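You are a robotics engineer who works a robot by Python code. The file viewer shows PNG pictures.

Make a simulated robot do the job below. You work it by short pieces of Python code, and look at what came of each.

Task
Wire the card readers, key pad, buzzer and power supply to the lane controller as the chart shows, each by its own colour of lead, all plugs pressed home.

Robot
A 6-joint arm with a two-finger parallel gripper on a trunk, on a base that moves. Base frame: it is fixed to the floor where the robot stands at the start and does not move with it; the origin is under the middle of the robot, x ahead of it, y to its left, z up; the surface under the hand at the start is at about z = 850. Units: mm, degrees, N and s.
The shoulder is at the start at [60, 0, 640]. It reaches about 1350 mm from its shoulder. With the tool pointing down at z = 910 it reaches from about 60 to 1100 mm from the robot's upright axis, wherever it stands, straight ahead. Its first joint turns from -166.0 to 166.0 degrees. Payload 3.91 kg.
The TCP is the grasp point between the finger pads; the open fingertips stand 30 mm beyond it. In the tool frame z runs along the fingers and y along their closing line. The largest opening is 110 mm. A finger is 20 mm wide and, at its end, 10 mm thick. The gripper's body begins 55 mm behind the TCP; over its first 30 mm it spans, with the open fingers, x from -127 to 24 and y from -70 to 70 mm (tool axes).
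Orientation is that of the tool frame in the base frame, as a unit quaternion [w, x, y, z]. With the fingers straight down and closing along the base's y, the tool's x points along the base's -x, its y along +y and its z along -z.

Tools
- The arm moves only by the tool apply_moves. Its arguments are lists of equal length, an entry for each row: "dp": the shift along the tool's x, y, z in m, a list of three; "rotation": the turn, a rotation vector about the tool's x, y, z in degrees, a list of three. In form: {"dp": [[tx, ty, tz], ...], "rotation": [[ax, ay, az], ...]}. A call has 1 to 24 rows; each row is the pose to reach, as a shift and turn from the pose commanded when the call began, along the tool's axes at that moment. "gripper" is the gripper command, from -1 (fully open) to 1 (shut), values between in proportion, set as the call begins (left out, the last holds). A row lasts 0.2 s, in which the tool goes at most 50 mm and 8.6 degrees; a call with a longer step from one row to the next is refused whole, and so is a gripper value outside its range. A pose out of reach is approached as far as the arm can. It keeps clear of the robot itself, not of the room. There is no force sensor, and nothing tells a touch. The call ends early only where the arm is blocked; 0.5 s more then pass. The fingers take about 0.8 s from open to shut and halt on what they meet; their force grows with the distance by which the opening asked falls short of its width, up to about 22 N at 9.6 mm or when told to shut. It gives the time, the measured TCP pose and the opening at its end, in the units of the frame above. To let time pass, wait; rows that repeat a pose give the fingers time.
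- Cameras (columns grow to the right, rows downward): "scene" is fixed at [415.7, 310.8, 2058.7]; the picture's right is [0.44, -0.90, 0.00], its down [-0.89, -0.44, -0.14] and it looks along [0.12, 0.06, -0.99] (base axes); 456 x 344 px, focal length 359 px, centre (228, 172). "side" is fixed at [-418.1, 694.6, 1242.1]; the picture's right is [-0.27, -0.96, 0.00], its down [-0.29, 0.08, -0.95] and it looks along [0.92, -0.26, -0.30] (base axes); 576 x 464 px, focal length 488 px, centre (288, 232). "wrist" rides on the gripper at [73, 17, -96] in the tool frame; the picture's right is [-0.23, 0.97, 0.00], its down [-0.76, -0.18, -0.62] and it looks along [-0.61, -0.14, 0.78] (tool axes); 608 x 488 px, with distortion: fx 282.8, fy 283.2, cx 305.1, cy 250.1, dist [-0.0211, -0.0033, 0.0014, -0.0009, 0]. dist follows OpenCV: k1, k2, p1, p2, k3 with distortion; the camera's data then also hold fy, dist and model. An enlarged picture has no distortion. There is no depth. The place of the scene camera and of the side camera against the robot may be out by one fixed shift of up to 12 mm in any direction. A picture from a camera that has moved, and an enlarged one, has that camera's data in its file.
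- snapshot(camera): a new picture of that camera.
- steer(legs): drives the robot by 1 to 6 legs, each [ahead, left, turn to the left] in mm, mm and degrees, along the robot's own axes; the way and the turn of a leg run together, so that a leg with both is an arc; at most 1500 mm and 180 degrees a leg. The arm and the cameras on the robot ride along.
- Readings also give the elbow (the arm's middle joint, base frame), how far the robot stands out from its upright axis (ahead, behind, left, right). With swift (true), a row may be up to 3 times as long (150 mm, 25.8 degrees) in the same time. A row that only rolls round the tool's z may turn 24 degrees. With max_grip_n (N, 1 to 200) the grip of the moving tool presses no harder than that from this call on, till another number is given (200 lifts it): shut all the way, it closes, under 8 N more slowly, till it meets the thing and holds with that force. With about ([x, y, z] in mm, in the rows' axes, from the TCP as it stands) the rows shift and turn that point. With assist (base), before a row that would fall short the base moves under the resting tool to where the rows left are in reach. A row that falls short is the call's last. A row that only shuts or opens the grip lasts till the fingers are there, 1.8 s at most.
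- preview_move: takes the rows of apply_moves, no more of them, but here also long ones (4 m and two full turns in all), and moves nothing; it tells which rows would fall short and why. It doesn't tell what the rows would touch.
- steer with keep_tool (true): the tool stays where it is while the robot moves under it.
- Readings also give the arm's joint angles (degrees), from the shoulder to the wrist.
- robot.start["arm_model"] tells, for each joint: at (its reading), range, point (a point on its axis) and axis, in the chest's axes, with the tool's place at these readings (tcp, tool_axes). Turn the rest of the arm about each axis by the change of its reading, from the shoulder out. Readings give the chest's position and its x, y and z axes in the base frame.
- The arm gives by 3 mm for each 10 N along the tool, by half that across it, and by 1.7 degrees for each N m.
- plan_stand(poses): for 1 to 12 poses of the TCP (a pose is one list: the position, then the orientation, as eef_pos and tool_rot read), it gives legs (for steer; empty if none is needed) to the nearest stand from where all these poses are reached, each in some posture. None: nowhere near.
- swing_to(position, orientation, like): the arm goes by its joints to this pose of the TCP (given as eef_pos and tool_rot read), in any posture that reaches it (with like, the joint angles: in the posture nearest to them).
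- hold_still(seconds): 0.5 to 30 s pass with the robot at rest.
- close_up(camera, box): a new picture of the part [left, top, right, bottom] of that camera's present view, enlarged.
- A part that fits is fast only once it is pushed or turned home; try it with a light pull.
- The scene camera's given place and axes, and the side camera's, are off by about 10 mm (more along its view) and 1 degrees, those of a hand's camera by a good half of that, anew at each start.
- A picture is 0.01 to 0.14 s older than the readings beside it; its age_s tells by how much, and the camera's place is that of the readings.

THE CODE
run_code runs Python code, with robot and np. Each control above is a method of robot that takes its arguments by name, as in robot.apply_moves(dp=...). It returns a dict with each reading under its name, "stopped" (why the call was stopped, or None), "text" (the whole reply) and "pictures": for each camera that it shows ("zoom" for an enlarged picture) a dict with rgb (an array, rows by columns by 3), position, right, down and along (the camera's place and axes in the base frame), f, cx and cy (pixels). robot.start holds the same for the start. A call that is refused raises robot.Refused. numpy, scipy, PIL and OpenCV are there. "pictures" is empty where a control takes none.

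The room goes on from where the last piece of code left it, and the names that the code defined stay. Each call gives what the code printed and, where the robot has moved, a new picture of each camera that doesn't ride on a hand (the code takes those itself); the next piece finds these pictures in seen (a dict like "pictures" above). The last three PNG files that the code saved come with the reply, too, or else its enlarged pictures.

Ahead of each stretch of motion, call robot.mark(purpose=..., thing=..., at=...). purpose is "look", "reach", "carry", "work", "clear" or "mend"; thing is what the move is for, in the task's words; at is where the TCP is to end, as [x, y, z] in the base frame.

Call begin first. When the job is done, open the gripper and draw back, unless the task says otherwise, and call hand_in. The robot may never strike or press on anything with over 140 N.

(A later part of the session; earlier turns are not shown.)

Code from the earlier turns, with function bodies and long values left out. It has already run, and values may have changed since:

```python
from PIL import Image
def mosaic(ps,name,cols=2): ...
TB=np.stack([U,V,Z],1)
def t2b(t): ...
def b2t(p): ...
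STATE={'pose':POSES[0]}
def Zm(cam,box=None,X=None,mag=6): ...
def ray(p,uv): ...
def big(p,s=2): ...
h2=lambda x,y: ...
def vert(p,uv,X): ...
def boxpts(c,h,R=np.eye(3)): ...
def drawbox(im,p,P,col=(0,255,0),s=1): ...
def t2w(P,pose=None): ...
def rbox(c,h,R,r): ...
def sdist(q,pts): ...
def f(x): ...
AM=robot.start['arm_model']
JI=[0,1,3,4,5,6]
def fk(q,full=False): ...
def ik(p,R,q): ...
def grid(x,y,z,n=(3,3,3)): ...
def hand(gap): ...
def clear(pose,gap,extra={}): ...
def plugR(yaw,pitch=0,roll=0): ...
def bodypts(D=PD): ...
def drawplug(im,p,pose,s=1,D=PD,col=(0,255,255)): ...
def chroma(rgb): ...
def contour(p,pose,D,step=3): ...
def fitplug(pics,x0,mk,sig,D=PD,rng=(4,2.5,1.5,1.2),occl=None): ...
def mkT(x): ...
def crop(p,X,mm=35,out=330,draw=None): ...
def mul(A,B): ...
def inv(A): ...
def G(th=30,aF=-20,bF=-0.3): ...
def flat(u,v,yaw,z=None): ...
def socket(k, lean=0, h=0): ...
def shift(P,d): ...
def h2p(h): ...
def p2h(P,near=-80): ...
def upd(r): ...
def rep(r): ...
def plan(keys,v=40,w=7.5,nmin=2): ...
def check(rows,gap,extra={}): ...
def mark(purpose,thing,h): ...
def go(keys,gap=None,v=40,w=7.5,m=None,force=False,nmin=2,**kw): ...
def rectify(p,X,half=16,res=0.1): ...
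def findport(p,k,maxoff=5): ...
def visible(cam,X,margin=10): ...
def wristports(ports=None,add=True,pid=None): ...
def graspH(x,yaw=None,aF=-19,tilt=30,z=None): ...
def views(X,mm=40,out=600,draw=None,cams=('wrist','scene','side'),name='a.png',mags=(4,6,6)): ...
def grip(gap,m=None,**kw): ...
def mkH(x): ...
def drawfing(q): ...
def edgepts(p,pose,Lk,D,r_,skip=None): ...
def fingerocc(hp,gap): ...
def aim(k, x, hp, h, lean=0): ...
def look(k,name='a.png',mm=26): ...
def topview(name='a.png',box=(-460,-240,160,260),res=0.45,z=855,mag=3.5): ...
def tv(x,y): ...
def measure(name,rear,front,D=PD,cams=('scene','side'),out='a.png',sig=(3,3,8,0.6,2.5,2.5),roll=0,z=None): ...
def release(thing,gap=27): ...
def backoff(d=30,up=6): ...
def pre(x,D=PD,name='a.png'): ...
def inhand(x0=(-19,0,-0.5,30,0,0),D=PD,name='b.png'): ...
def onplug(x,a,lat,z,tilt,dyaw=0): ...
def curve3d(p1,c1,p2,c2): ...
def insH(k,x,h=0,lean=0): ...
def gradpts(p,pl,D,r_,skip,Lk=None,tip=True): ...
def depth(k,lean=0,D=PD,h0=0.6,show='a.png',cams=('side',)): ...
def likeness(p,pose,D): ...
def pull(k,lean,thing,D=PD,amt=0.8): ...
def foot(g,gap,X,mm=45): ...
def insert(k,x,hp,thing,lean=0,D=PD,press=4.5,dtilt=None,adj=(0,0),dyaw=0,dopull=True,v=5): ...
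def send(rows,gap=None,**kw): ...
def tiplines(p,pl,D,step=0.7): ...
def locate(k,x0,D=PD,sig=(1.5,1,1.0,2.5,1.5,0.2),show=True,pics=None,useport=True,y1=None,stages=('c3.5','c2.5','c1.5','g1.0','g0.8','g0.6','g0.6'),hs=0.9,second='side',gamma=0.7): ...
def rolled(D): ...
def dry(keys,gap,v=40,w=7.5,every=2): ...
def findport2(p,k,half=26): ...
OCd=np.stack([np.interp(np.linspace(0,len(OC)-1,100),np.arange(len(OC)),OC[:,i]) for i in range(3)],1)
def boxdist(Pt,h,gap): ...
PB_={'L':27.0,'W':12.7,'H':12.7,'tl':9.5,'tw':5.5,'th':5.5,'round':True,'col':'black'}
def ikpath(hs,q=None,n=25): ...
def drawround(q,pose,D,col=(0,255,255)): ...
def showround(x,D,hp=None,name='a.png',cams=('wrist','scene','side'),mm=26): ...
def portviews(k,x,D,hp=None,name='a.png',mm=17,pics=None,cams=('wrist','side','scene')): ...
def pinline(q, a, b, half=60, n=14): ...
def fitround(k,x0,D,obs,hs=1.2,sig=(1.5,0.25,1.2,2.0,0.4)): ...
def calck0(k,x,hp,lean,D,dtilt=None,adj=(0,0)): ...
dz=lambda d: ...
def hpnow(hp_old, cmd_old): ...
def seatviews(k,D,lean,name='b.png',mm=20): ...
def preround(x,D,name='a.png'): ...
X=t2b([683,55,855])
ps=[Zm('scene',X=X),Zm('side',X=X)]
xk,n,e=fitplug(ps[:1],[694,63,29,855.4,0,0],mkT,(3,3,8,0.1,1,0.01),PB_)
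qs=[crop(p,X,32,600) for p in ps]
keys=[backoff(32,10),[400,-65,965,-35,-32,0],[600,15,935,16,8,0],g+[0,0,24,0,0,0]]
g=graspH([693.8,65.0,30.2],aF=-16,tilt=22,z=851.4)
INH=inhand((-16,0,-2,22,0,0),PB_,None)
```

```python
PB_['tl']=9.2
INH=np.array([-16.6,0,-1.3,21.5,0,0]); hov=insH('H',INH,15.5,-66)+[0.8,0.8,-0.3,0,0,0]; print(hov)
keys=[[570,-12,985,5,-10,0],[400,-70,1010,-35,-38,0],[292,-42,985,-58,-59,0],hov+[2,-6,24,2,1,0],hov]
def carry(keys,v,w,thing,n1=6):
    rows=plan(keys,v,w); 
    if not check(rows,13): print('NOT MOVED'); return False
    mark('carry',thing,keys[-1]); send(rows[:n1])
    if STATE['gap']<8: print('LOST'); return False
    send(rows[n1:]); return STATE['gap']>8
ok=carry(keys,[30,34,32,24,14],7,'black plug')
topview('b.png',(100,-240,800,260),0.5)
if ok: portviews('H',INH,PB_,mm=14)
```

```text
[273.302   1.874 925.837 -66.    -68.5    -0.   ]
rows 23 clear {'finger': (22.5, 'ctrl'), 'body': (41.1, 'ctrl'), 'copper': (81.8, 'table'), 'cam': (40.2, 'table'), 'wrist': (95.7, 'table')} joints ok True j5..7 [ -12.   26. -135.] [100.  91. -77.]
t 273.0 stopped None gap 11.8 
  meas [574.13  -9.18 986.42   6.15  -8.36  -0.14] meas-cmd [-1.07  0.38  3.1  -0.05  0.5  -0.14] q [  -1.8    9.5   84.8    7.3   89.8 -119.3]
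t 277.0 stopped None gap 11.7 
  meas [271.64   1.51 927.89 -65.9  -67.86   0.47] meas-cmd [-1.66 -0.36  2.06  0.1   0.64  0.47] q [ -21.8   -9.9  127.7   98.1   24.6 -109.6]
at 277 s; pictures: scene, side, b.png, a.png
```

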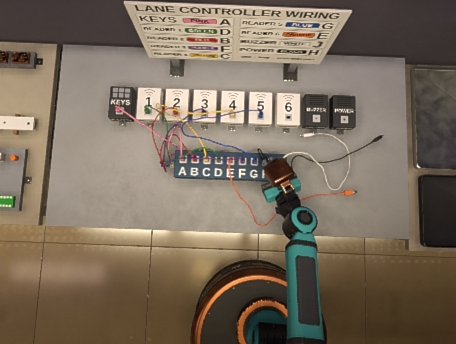

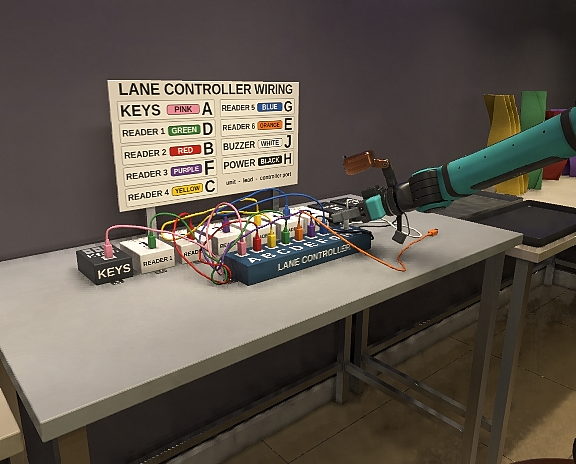

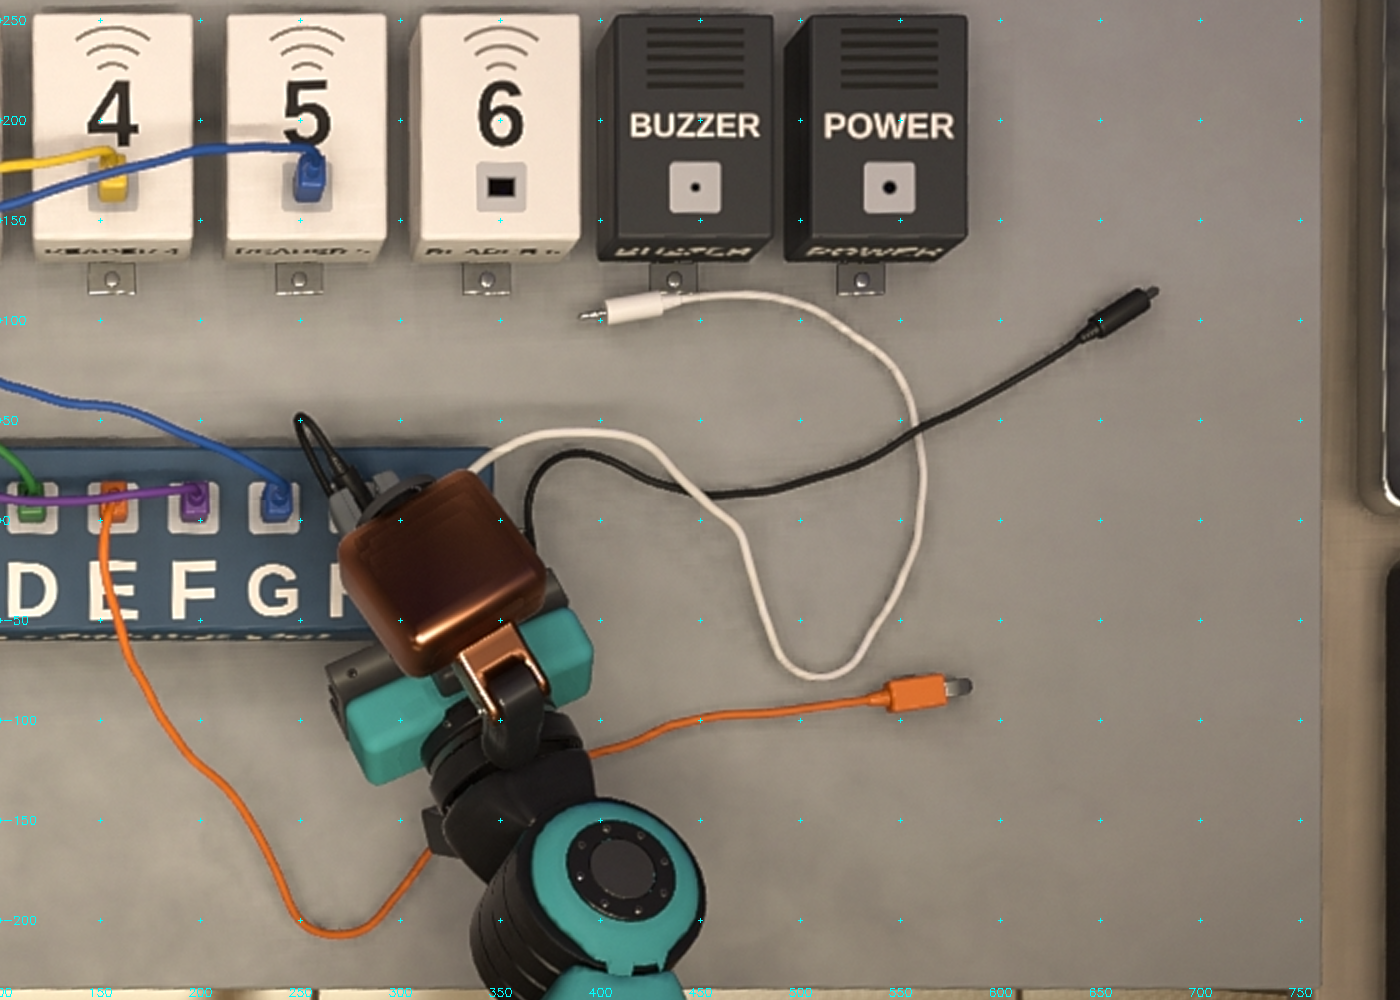

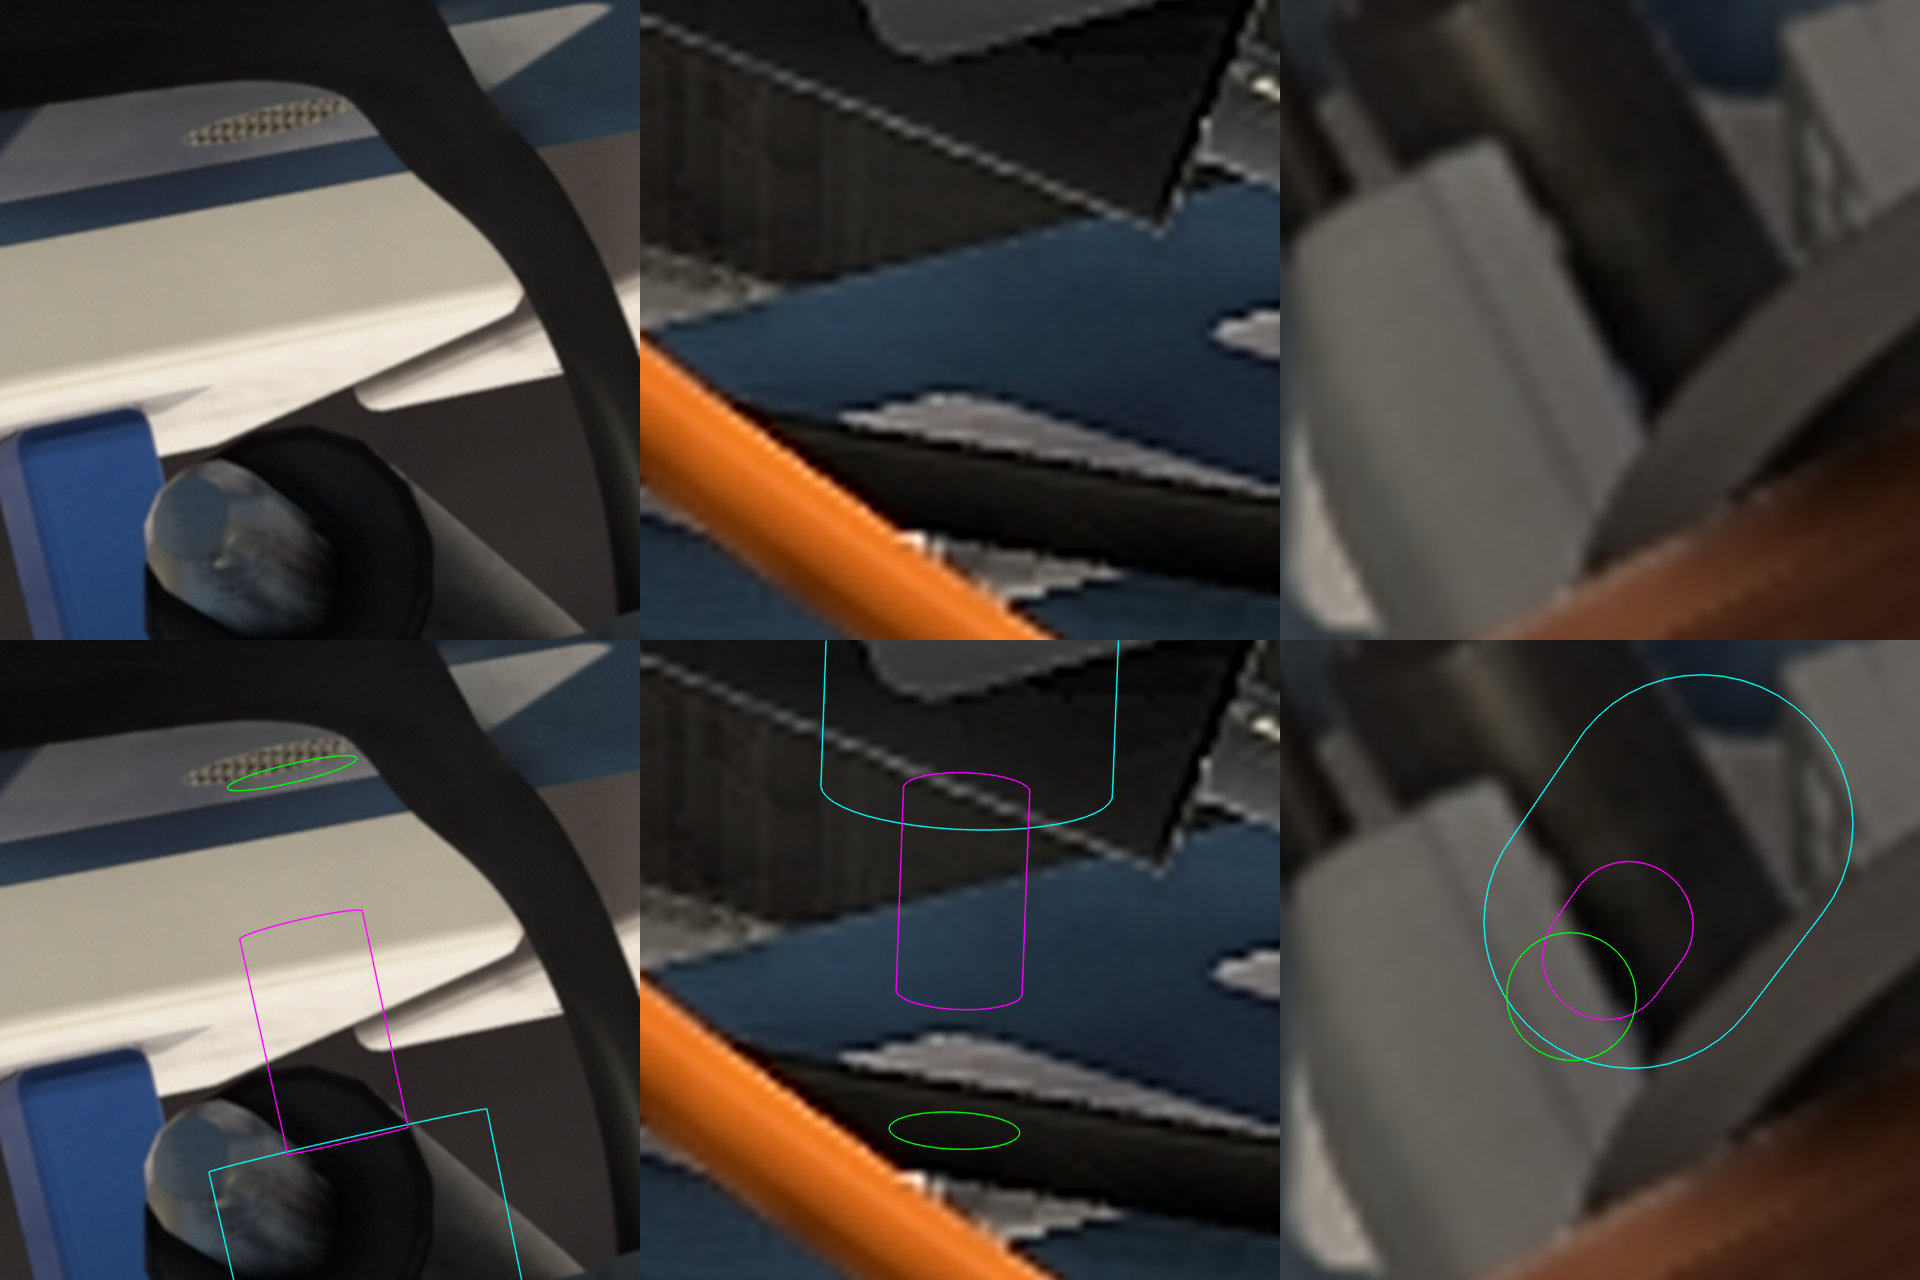

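```python
X=t2b([280,-5,915]); STATE['pose']=STATE['cmd']
mosaic([crop(Zm('side',X=X),X,75,900),crop(Zm('scene',X=X),X,75,900)],'a.png',2)
p=Zm('wrist',X=t2b([274,0,915]),mag=1.8); Image.fromarray((255*(p['rgb']/255.)**0.65).astype(np.uint8)).resize((1216,972)).save('b.png')
```

```text
at 277 s; pictures: a.png, b.png
```

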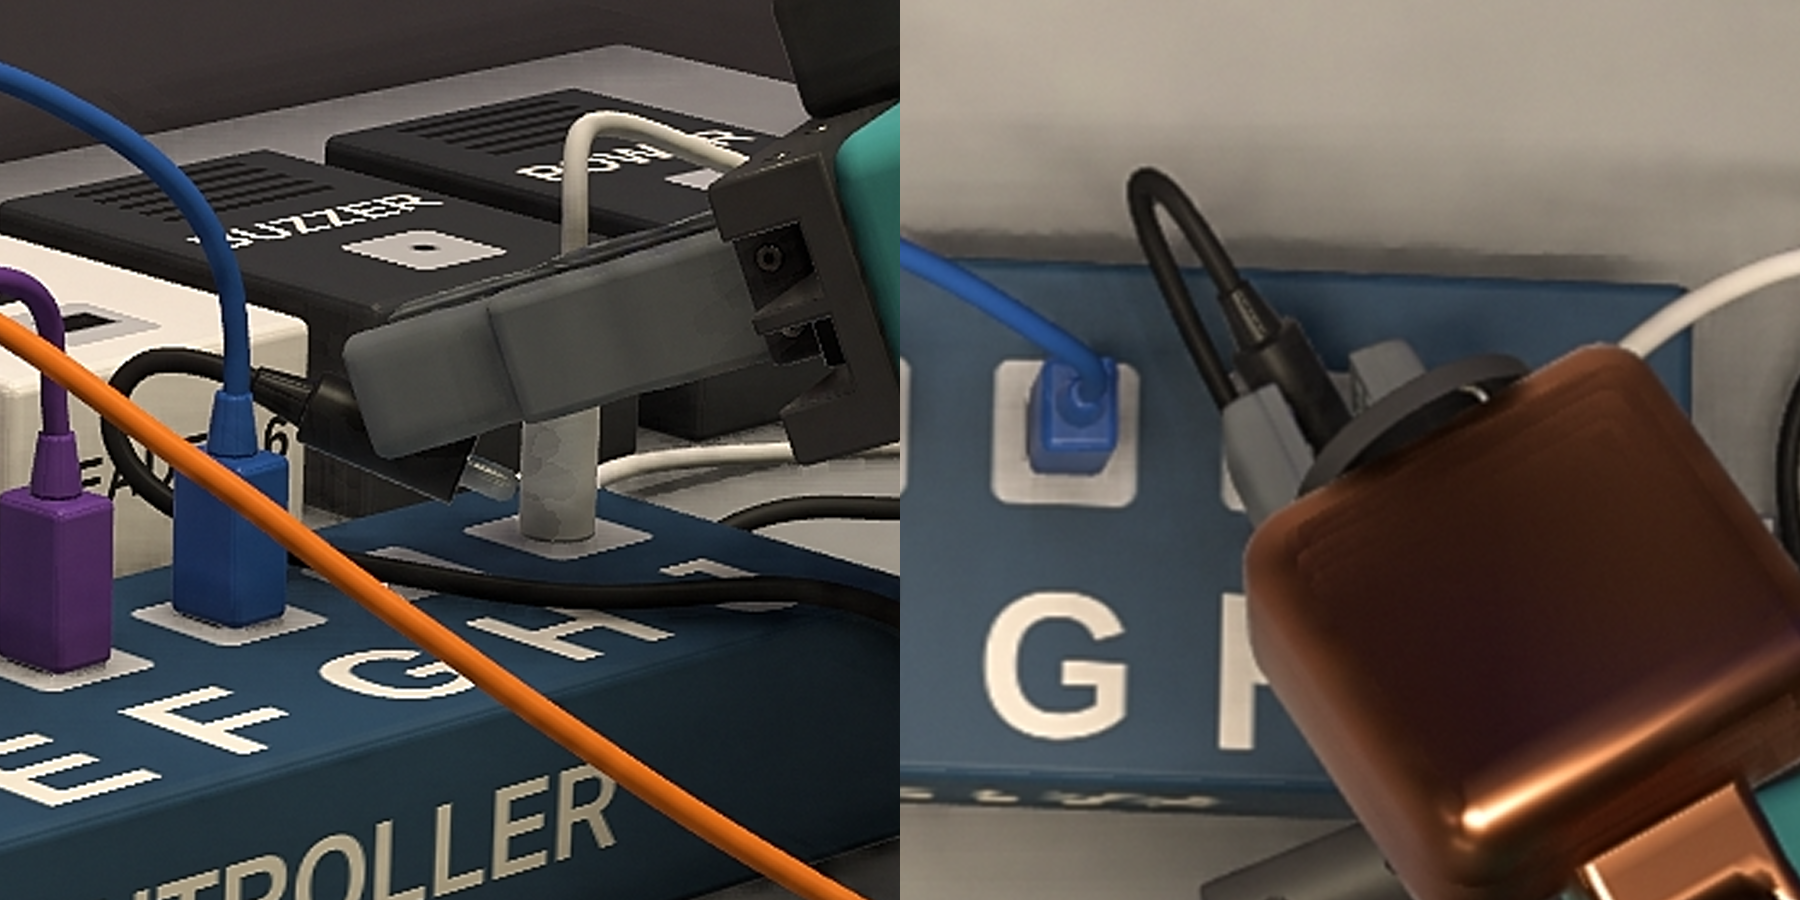

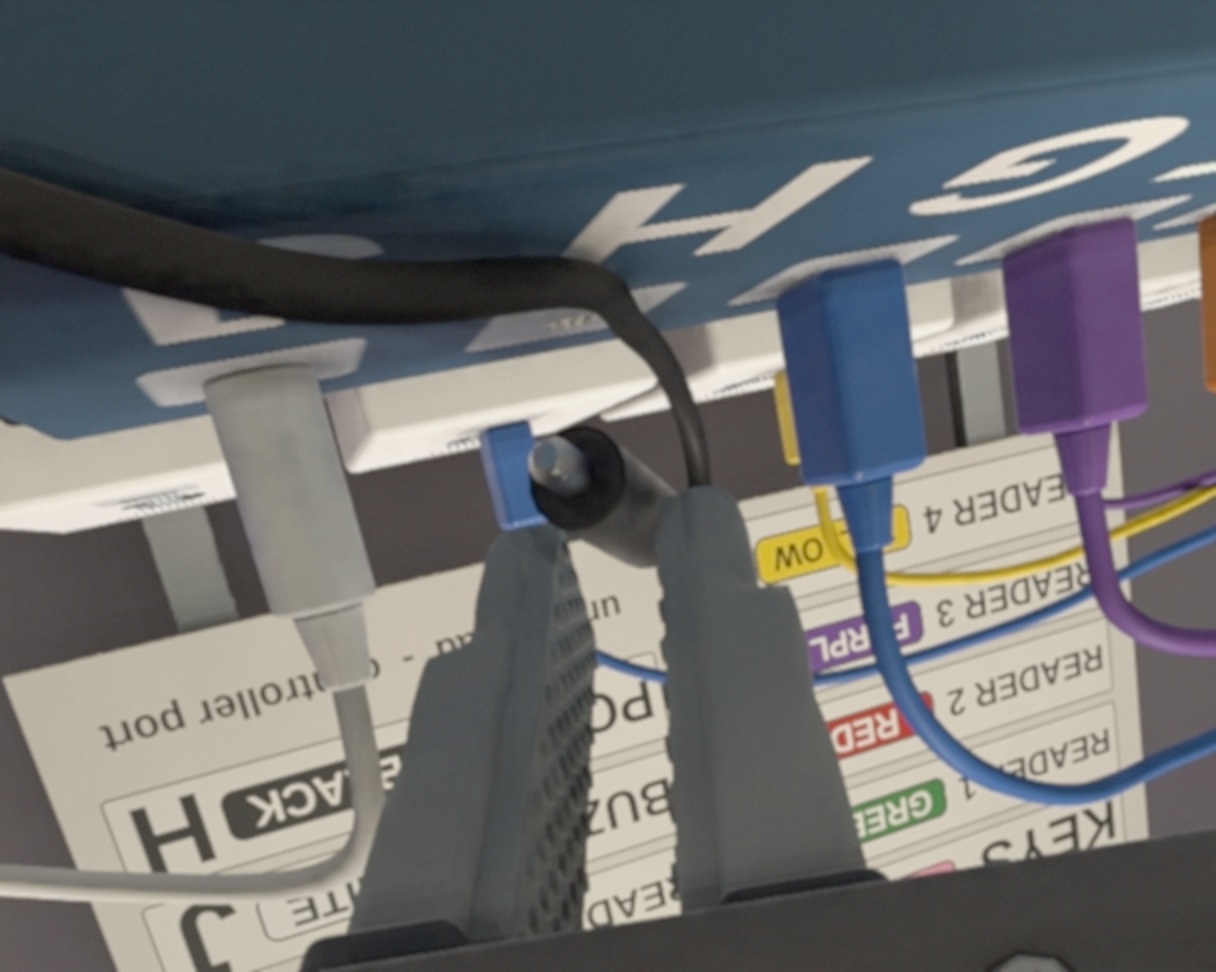

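```python
X=t2b([280,-5,915]); q=crop(Zm('side',X=X),X,75,900); hp=(STATE['cmd'][0]+TB@np.array([-1,-0.6,1.0]),STATE['cmd'][1])
def onplane(q,uv,hp):
    c,d=ray(q,uv); n=hp[1][:,1]; P=c+d*((hp[0]-c)@n)/(d@n); return P
pts=[onplane(q,uv,hp) for uv in ((318,405),(462,463),(520,488))]
for P in pts: print(np.round(b2t(P),1),np.round((P-hp[0])@hp[1],1))
d=pts[2]-pts[0]; print('len',np.linalg.norm(pts[1]-pts[0]),'pitch down',np.degrees(np.arcsin(-d[2]/np.linalg.norm(d))))
PT=np.array([(P-hp[0])@hp[1] for P in pts])
for tilt in (-46,-42,-38):
    h=[285,-118,865,-165,tilt,0]; P=h2p(h); print(tilt,np.round([b2t(t2w(p,P)) for p in PT],1).tolist(),clear(P,12),boxdist(OCd,h,12))
```

```text
[267.   13.3 921.1] [ 0.5 -0.  44.3]
[277.4 -10.3 914.4] [16.2  0.  22.8]
[281.6 -19.7 911.4] [22.8 -0.  14.3]
len 26.649033418344075 pitch down 14.984964425851713
-46 [[294.6, -115.4, 854.6], [269.1, -122.3, 858.3], [258.8, -125.0, 859.5]] {'finger': (8.8, 'table'), 'body': (22.3, 'ctrl'), 'copper': (93.4, 'ctrl'), 'cam': (45.0, 'table'), 'wrist': (97.1, 'ctrl')} {'f+': 19.8, 'f-': 21.3, 'body': -5.9}
-42 [[293.9, -115.6, 854.0], [268.7, -122.4, 859.5], [258.5, -125.1, 861.4]] {'finger': (9.3, 'table'), 'body': (25.1, 'ctrl'), 'copper': (92.3, 'ctrl'), 'cam': (55.5, 'table'), 'wrist': (104.2, 'ctrl')} {'f+': 25.7, 'f-': 26.2, 'body': 1.3}
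-38 [[293.1, -115.8, 853.4], [268.4, -122.5, 860.7], [258.3, -125.1, 863.4]] {'finger': (9.8, 'table'), 'body': (28.5, 'ctrl'), 'copper': (90.7, 'ctrl'), 'cam': (65.8, 'table'), 'wrist': (111.4, 'ctrl')} {'f+': 31.0, 'f-': 30.8, 'body': 10.1}
at 277 s; pictures: 766_zoom.png
```

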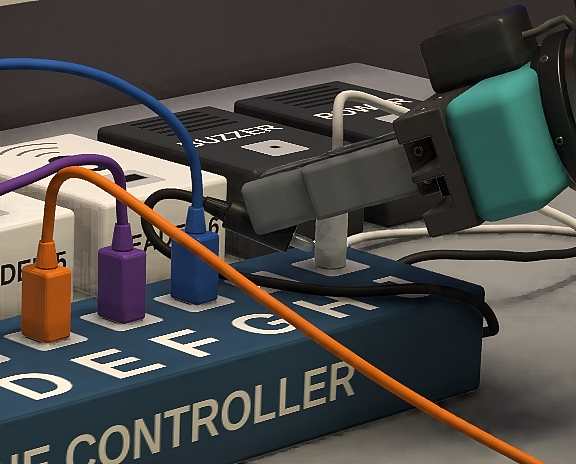

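```python
keys=[[284,-26,936,-68,-65,0],[312,-88,928,-98,-50,0],[306,-120,895,-142,-40,0],[284,-122,868,-165,-36,0]]
q=STATE['q'].copy()
for P in plan(keys,[14,20,18,12],6.5):
    h=p2h(P); q=ik(*P,q); print(np.round(h),np.round(q[3:]),np.round(b2t(t2w(PT[0],P))),np.round(b2t(t2w(PT[2],P))),min(boxdist(OCd,h,12).values()),min(clear(P,12).items(),key=lambda t:t[1][0]))
```

```text
Traceback (most recent call last):
  File "code144", line 4, in <module>
    h=p2h(P); q=ik(*P,q); print(np.round(h),np.round(q[3:]),np.round(b2t(t2w(PT[0],P))),np.round(b2t(t2w(PT[2],P))),min(boxdist(OCd,h,12).values()),min(clear(P,12).items(),key=lambda t:t[1][0]))
                ~~^^^^^^
  File "code12", line 22, in ik
    s=least_squares(f,q,method='lm'); return s.x
  File "code12", line 21, in f
    a,b=fk(q); return np.r_[a-p,200*Rot.from_matrix(b@R.T).as_rotvec()]
        ~~^^^
  File "code12", line 15, in fk
    pts.append(CHP+CHR@(R@PT[i]+t))
                          ~~^^^
IndexError: index 3 is out of bounds for axis 0 with size 3
at 277 s; pictures: none, as the robot has not moved
```

```python
PLG=PT.copy()
import linecache
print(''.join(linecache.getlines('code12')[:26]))
```

```text
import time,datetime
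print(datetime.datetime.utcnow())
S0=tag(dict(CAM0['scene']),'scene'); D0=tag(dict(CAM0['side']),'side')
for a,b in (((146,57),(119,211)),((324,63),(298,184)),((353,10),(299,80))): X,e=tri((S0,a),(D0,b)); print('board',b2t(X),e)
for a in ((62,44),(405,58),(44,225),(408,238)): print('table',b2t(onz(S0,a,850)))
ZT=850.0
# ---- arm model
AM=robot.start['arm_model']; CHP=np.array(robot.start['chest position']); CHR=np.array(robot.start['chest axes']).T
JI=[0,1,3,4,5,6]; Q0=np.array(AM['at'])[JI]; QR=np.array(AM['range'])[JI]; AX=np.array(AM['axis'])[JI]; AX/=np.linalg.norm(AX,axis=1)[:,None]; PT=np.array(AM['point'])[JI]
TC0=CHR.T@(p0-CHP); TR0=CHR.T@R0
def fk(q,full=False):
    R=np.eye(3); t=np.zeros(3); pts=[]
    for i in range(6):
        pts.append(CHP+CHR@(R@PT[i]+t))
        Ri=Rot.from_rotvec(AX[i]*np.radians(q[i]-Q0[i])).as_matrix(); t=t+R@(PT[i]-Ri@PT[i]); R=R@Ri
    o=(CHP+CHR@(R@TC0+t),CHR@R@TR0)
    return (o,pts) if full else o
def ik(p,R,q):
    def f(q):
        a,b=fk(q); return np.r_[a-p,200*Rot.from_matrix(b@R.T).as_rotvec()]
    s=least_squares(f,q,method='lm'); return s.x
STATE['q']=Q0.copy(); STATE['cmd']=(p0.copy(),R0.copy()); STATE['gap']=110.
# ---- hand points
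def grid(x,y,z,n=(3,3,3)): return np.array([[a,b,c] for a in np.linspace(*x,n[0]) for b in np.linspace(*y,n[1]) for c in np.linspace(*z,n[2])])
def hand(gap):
at 277 s; pictures: none, as the robot has not moved
```

```python
PT=np.array(AM['point'])[JI]
print(np.round(fk(STATE['q'])[0]-STATE['cmd'][0],1))
q=STATE['q'].copy()
for P in plan(keys,[14,20,18,12],6.5):
    h=p2h(P); q=ik(*P,q); print(np.round(h),np.round(q[3:]),np.round(b2t(t2w(PLG[0],P))),np.round(b2t(t2w(PLG[2],P))),min(boxdist(OCd,h,12).values()),min(clear(P,12).items(),key=lambda t:t[1][0]))
```

```text
[0.7 4.4 5. ]
[276.  -4. 929. -66. -68.  -0.] [  97.   26. -109.] [270.   8. 923.] [285. -25. 914.] 59.9 ('finger', (25.7, 'ctrl'))
[280. -16. 934. -67. -67.  -0.] [  91.   25. -103.] [275.  -4. 928.] [289. -37. 919.] 63.9 ('finger', (30.9, 'ctrl'))
[285. -29. 936. -68. -64.   0.] [ 84.  23. -95.] [281. -17. 929.] [294. -51. 922.] 68.1 ('finger', (32.9, 'ctrl'))
[293. -46. 935. -73. -61.  -0.] [ 69.  18. -77.] [290. -34. 928.] [301. -69. 923.] 71.7 ('finger', (32.3, 'ctrl'))
[300. -58. 934. -79. -58.  -0.] [ 45.  14. -50.] [298. -46. 926.] [305. -83. 923.] 73.8 ('finger', (31.3, 'ctrl'))
[305. -68. 932. -84. -55.   0.] [ 14.  14. -16.] [304. -57. 924.] [308. -94. 922.] 74.9 ('finger', (32.5, 'ctrl'))
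[309. -77. 931. -90. -53.   0.] [-11.  17.  13.] [309. -66. 922.] [ 309. -104.  922.] 74.9 ('finger', (37.0, 'ctrl'))
[312. -85. 929. -96. -51.   0.] [-26.  22.  32.] [313. -75. 919.] [ 309. -112.  921.] 73.5 ('finger', (40.4, 'ctrl'))
[ 312.  -92.  926. -102.  -49.    0.] [-34.  28.  45.] [314. -82. 917.] [ 307. -118.  920.] 70.0 ('finger', (43.2, 'ctrl'))
[ 312.  -98.  923. -108.  -47.    0.] [-40.  34.  55.] [315. -89. 913.] [ 304. -124.  917.] 65.3 ('finger', (44.4, 'ctrl'))
[ 311. -104.  919. -114.  -46.   -0.] [-43.  40.  63.] [315. -95. 909.] [ 300. -129.  914.] 59.8 ('finger', (45.0, 'ctrl'))
[ 310. -109.  915. -120.  -44.    0.] [-44.  45.  70.] [ 315. -101.  904.] [ 297. -133.  910.] 53.4 ('finger', (44.6, 'ctrl'))
[ 310. -113.  910. -126.  -43.    0.] [-45.  50.  76.] [ 315. -106.  899.] [ 294. -136.  906.] 46.7 ('finger', (44.3, 'ctrl'))
[ 308. -117.  904. -132.  -42.   -0.] [-45.  55.  82.] [ 314. -110.  893.] [ 290. -137.  901.] 39.9 ('finger', (44.0, 'ctrl'))
[ 307. -119.  899. -138.  -41.    0.] [-44.  59.  87.] [ 314. -113.  888.] [ 287. -138.  896.] 34.0 ('finger', (43.3, 'table'))
[ 305. -120.  893. -144.  -40.    0.] [-43.  63.  92.] [ 312. -115.  882.] [ 283. -136.  891.] 30.3 ('finger', (37.7, 'table'))
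[ 301. -121.  887. -150.  -38.    0.] [-42.  67.  97.] [ 309. -117.  875.] [ 277. -135.  885.] 27.3 ('finger', (31.4, 'table'))
[ 295. -122.  879. -156.  -37.   -0.] [-40.  70. 102.] [ 302. -118.  868.] [ 270. -133.  878.] 22.5 ('finger', (24.3, 'table'))
[ 287. -122.  872. -162.  -36.    0.] [-38.  73. 107.] [ 295. -120.  860.] [ 261. -130.  871.] 17.3 ('finger', (16.7, 'table'))
[ 284. -122.  868. -165.  -36.    0.] [-37.  75. 109.] [ 292. -120.  856.] [ 257. -129.  867.] 15.1 ('finger', (13.1, 'table'))
at 277 s; pictures: none, as the robot has not moved
```

```python
keys=[[284,-26,937,-66,-61,0],[306,-80,932,-84,-44,0],[308,-118,897,-138,-37,0],[285,-122,869,-165,-36,0]]
rows=plan(keys,[14,20,18,12],6.8); print(check(rows,12),len(rows))
mark('mend','black plug',keys[-1]); r=send(rows)
topview('b.png',(100,-240,800,260),0.5)
X=t2b([310,-90,880]); STATE['pose']=STATE['cmd']
mosaic([crop(Zm('side',X=X),X,90,900),crop(Zm('wrist',X=X,mag=1.2),X,110,900)],'a.png',2)
```

```text
rows 20 clear {'finger': (14.1, 'table'), 'body': (35.8, 'ctrl'), 'copper': (94.4, 'ctrl'), 'cam': (48.2, 'table'), 'wrist': (104.8, 'table')} joints ok True j5..7 [ -40.   25. -106.] [ 94.  75. 109.]
True 20
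t 282.0 stopped None gap 0.0 
  meas [ 282.94 -123.49  870.21 -164.56  -36.26    0.6 ] meas-cmd [-2.06 -1.49  1.21  0.44 -0.26  0.6 ] q [-45.7  -4.3 117.4 -37.5  75.3 108.6]
at 283 s; pictures: scene, side, b.png, a.png
```

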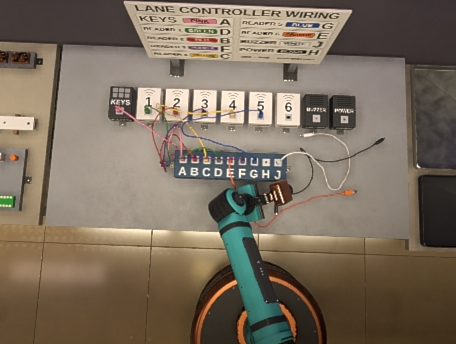

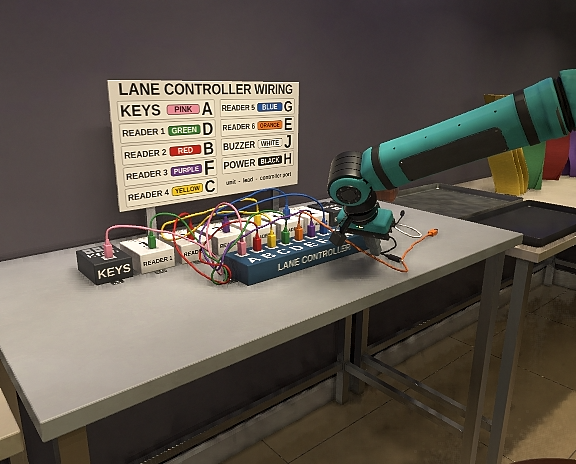

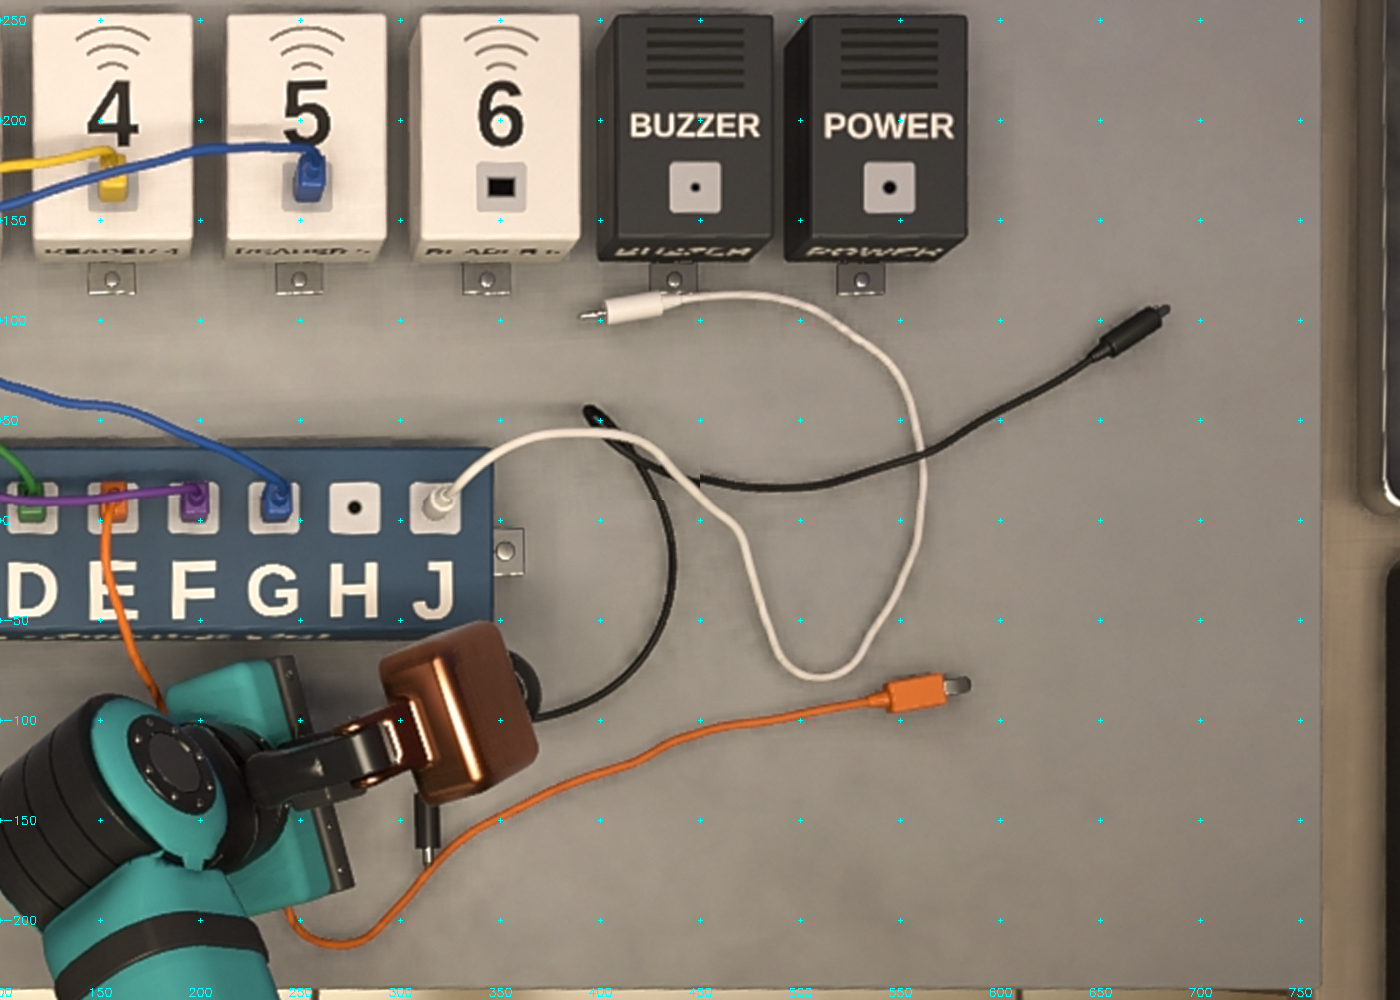

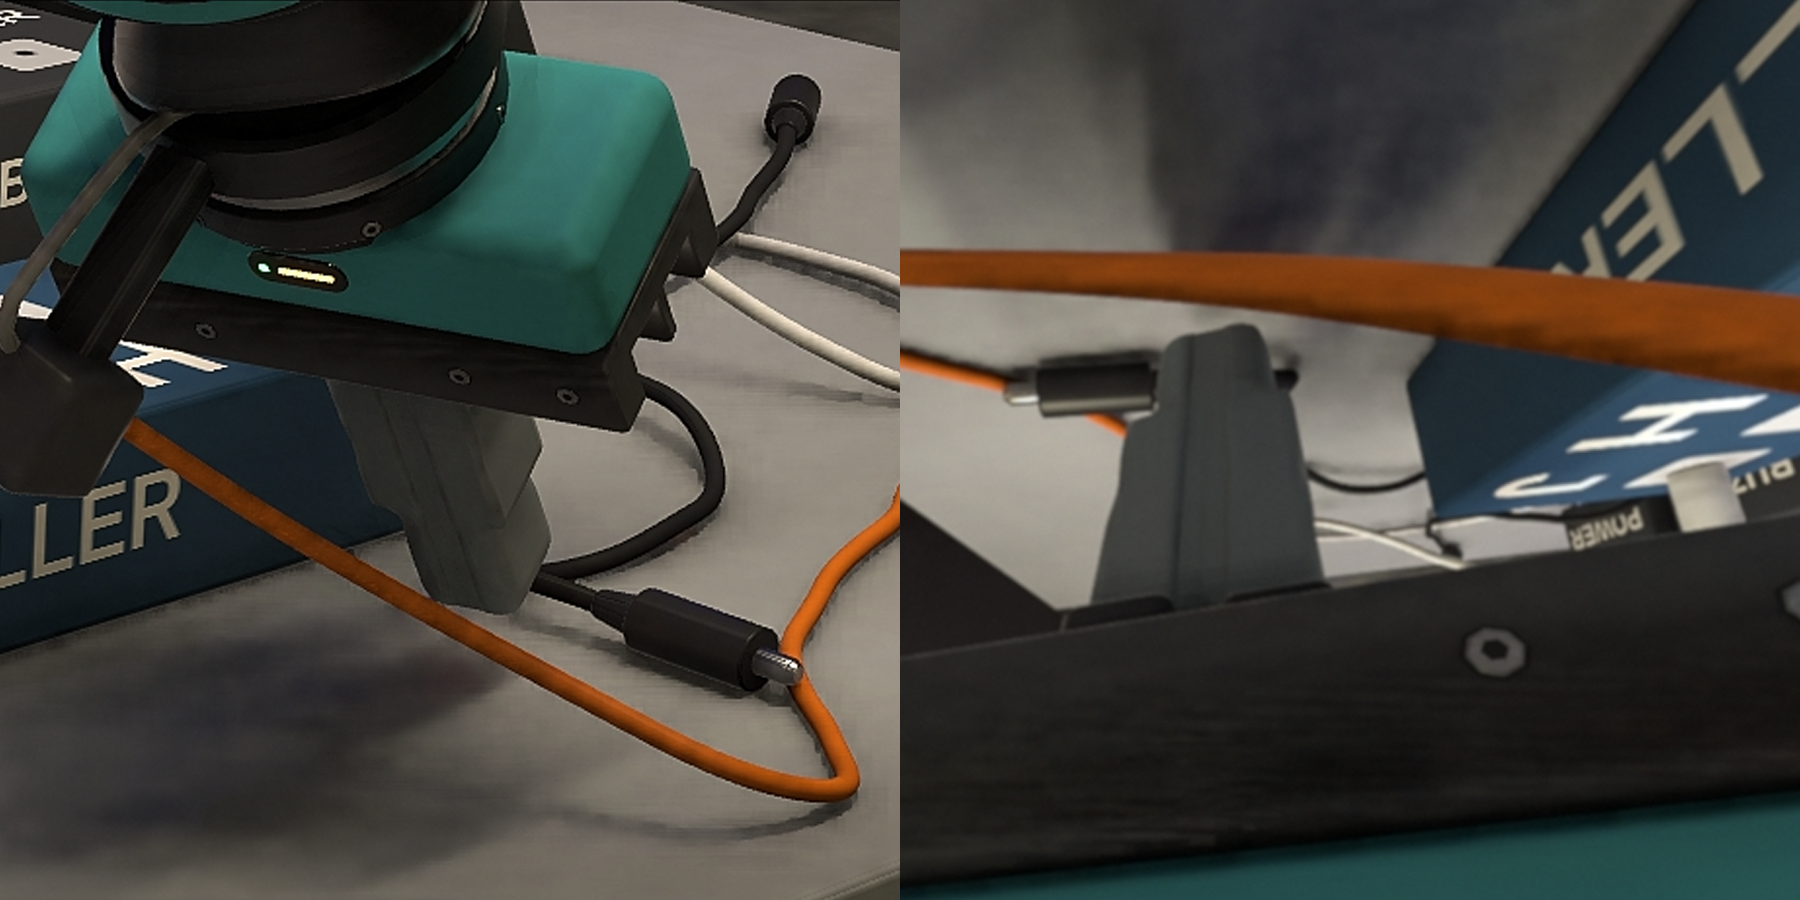

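```python
X=t2b([313,-150,855]); ps=[Zm('scene',X=X),Zm('side',X=X)]
xk,n,e=fitplug(ps,[314,-163,-88,855.5,0,0],mkT,(3,3,8,0.5,2,0.01),PB_); print(np.round(xk,2),n,e)
qs=[crop(p,X,40,700) for p in ps]
for q in qs: drawround(q,mkT(xk),PB_)
mosaic(qs,'a.png',2)
EX={'Jplug':([305,-7,890],[319,7,980]),'Hrow':([150,-8,890],[243,8,990]),'warch':([319,0,930],[400,45,985])}
for yaw,tilt in ((-95,0),(-100,4),(-100,8),(-108,8),(-108,12),(-120,15),(-130,22),(-140,22),(-150,22)):
    h=[310,-145,853,yaw,tilt,0]; c=clear(h2p(h),22,EX); print(yaw,tilt,c['copper'],c['body'],c['wrist'],boxdist(OCd,h,22))
```

```text
[ 314.78 -164.54  -88.15  855.59    2.03    0.  ] [34, 30] 0.07843133597768201
-95 0 (15.5, 'Jplug') (71.0, 'ctrl') (104.3, 'Jplug') {'f+': 53.8, 'f-': 76.7, 'body': 51.3}
-100 4 (2.5, 'Jplug') (61.5, 'ctrl') (92.2, 'Jplug') {'f+': 54.9, 'f-': 75.5, 'body': 51.6}
-100 8 (-3.5, 'Jplug') (55.9, 'ctrl') (79.5, 'Jplug') {'f+': 55.6, 'f-': 75.6, 'body': 52.2}
-108 8 (-2.9, 'Jplug') (51.1, 'ctrl') (82.8, 'Jplug') {'f+': 56.8, 'f-': 73.4, 'body': 52.5}
-108 12 (-6.5, 'warch') (45.8, 'ctrl') (70.0, 'warch') {'f+': 57.5, 'f-': 73.5, 'body': 54.2}
-120 15 (-4.7, 'warch') (37.9, 'ctrl') (62.7, 'warch') {'f+': 60.8, 'f-': 70.5, 'body': 61.4}
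-130 22 (-2.7, 'warch') (29.1, 'ctrl') (45.2, 'warch') {'f+': 64.0, 'f-': 68.6, 'body': 77.5}
-140 22 (17.1, 'warch') (28.9, 'ctrl') (53.9, 'warch') {'f+': 67.5, 'f-': 66.5, 'body': 87.9}
-150 22 (26.8, 'table') (29.1, 'ctrl') (65.4, 'warch') {'f+': 71.2, 'f-': 62.9, 'body': 98.2}
at 283 s; pictures: a.png
```

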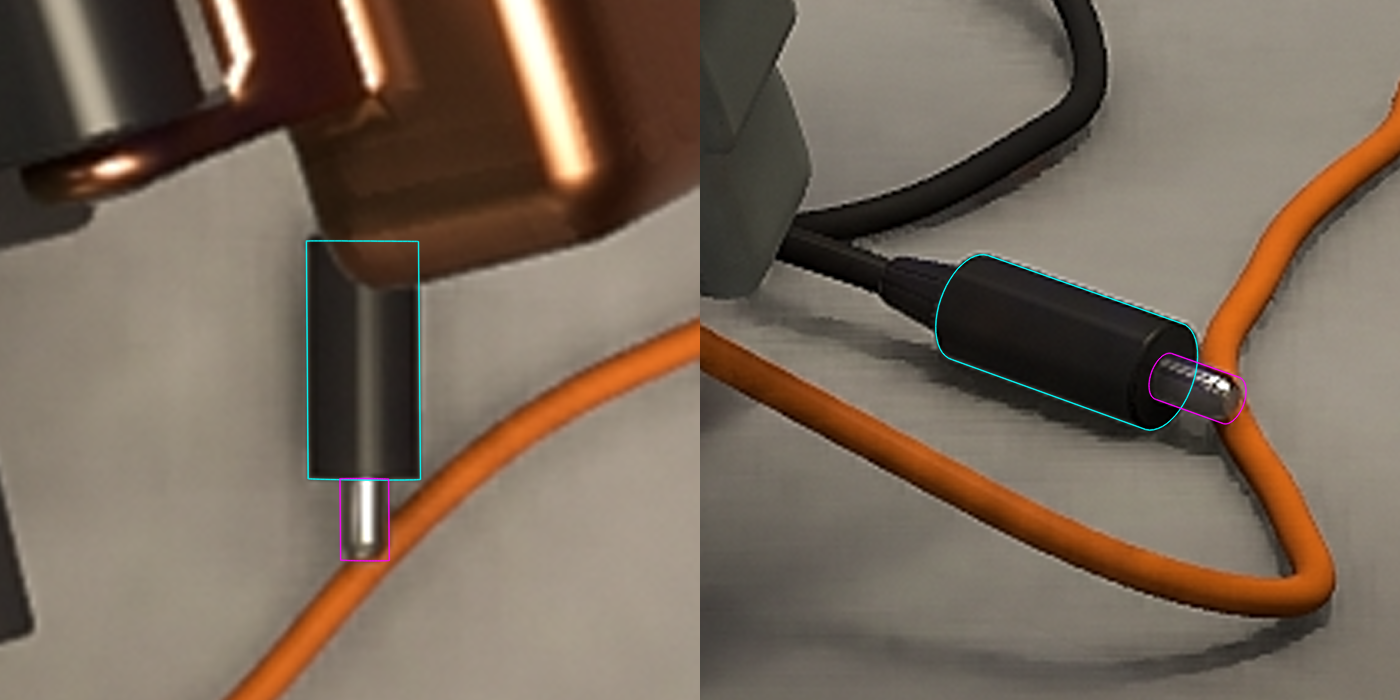

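```python
f0=onplug(xk,-18,0,852.6,-3,-12)+[0.8,0.8,0,0,0,0]; print(f0)
keys=[[290,-130,888,-148,-30,0],f0+[-1,0,26,-6,-4,0],f0]
rows=plan(keys,[20,25,12],8); print(check(rows,23,EX))
mark('mend','black plug',keys[-1]); r=send(rows,23)
y=preround(xk,PB_)
```

```text
[ 314.995 -145.753  852.6   -100.153   -3.       0.   ]
rows 12 clear {'finger': (3.1, 'table'), 'body': (46.2, 'ctrl'), 'copper': (14.5, 'Jplug'), 'cam': (83.9, 'table'), 'wrist': (108.2, 'Hrow')} joints ok True j5..7 [-37.  60.  13.] [ -1.  73. 105.]
True
t 286.1 stopped None gap 22.9 
  meas [ 311.34 -146.86  855.84 -100.22   -2.97    0.26] meas-cmd [-3.65 -1.11  3.24 -0.07  0.03  0.26] q [-27.9  -8.6 118.4  -1.1  67.2  14.1]
wrist fit [ 316.49 -163.48  -87.59  855.58    2.04    0.  ] [12] 0.22
at 286 s; pictures: scene, side, a.png
```

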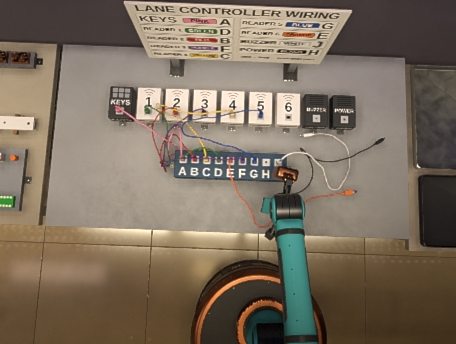

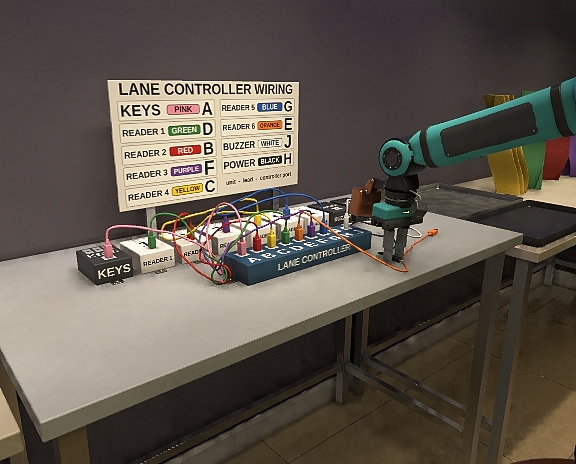

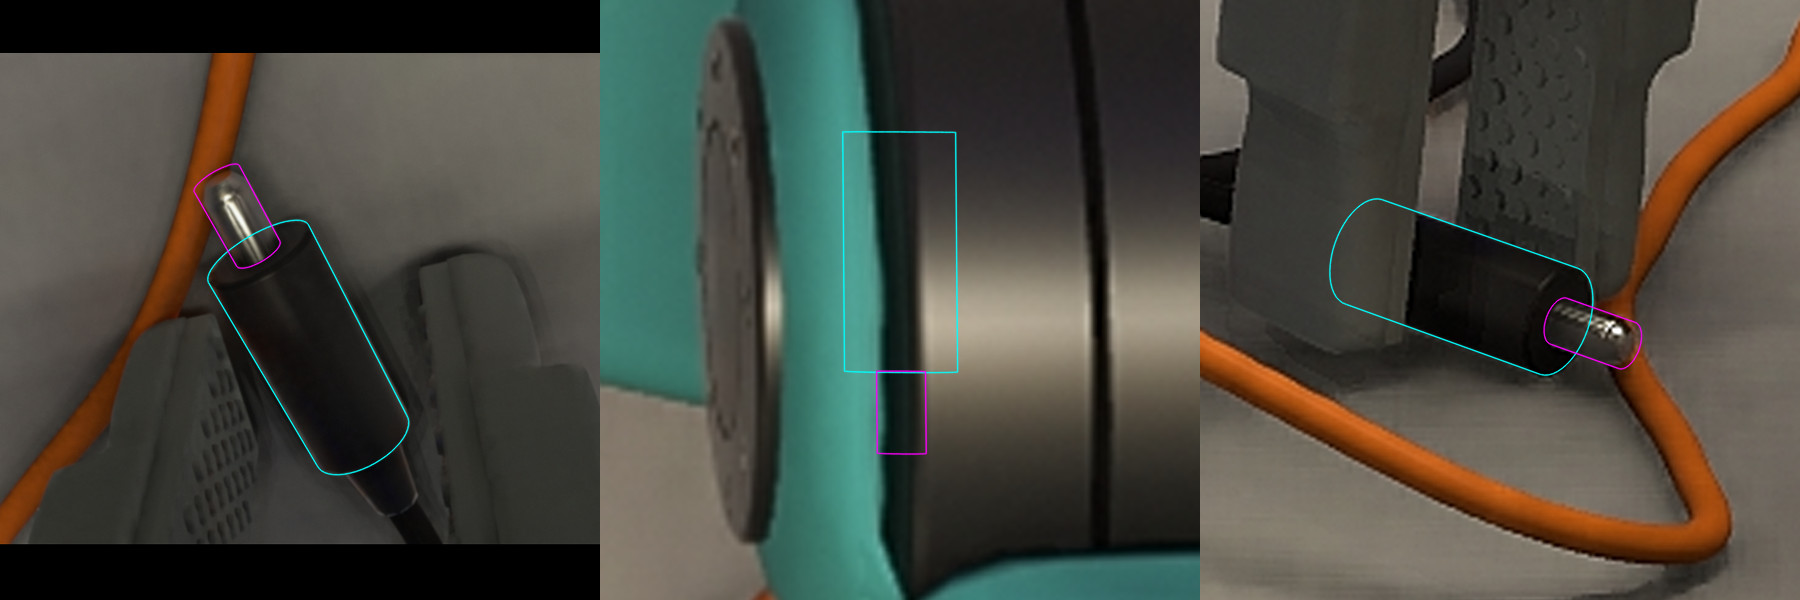

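```python
X=t2b([312,-148,858]); q=crop(Zm('side',X=X),X,30,900); q['rgb']=(255*(q['rgb']/255.)**0.7).astype(np.uint8)
q2=dict(q,rgb=q['rgb'].copy())
for sg in (1,-1): drawbox(q2['rgb'],q2,t2w(boxpts(np.array([0,sg*(23/2+5),25]),np.array([10,5,5])),STATE['cmd']),(255,255,0))
mosaic([q,q2],'a.png',2)
```

```text
at 286 s; pictures: a.png
```

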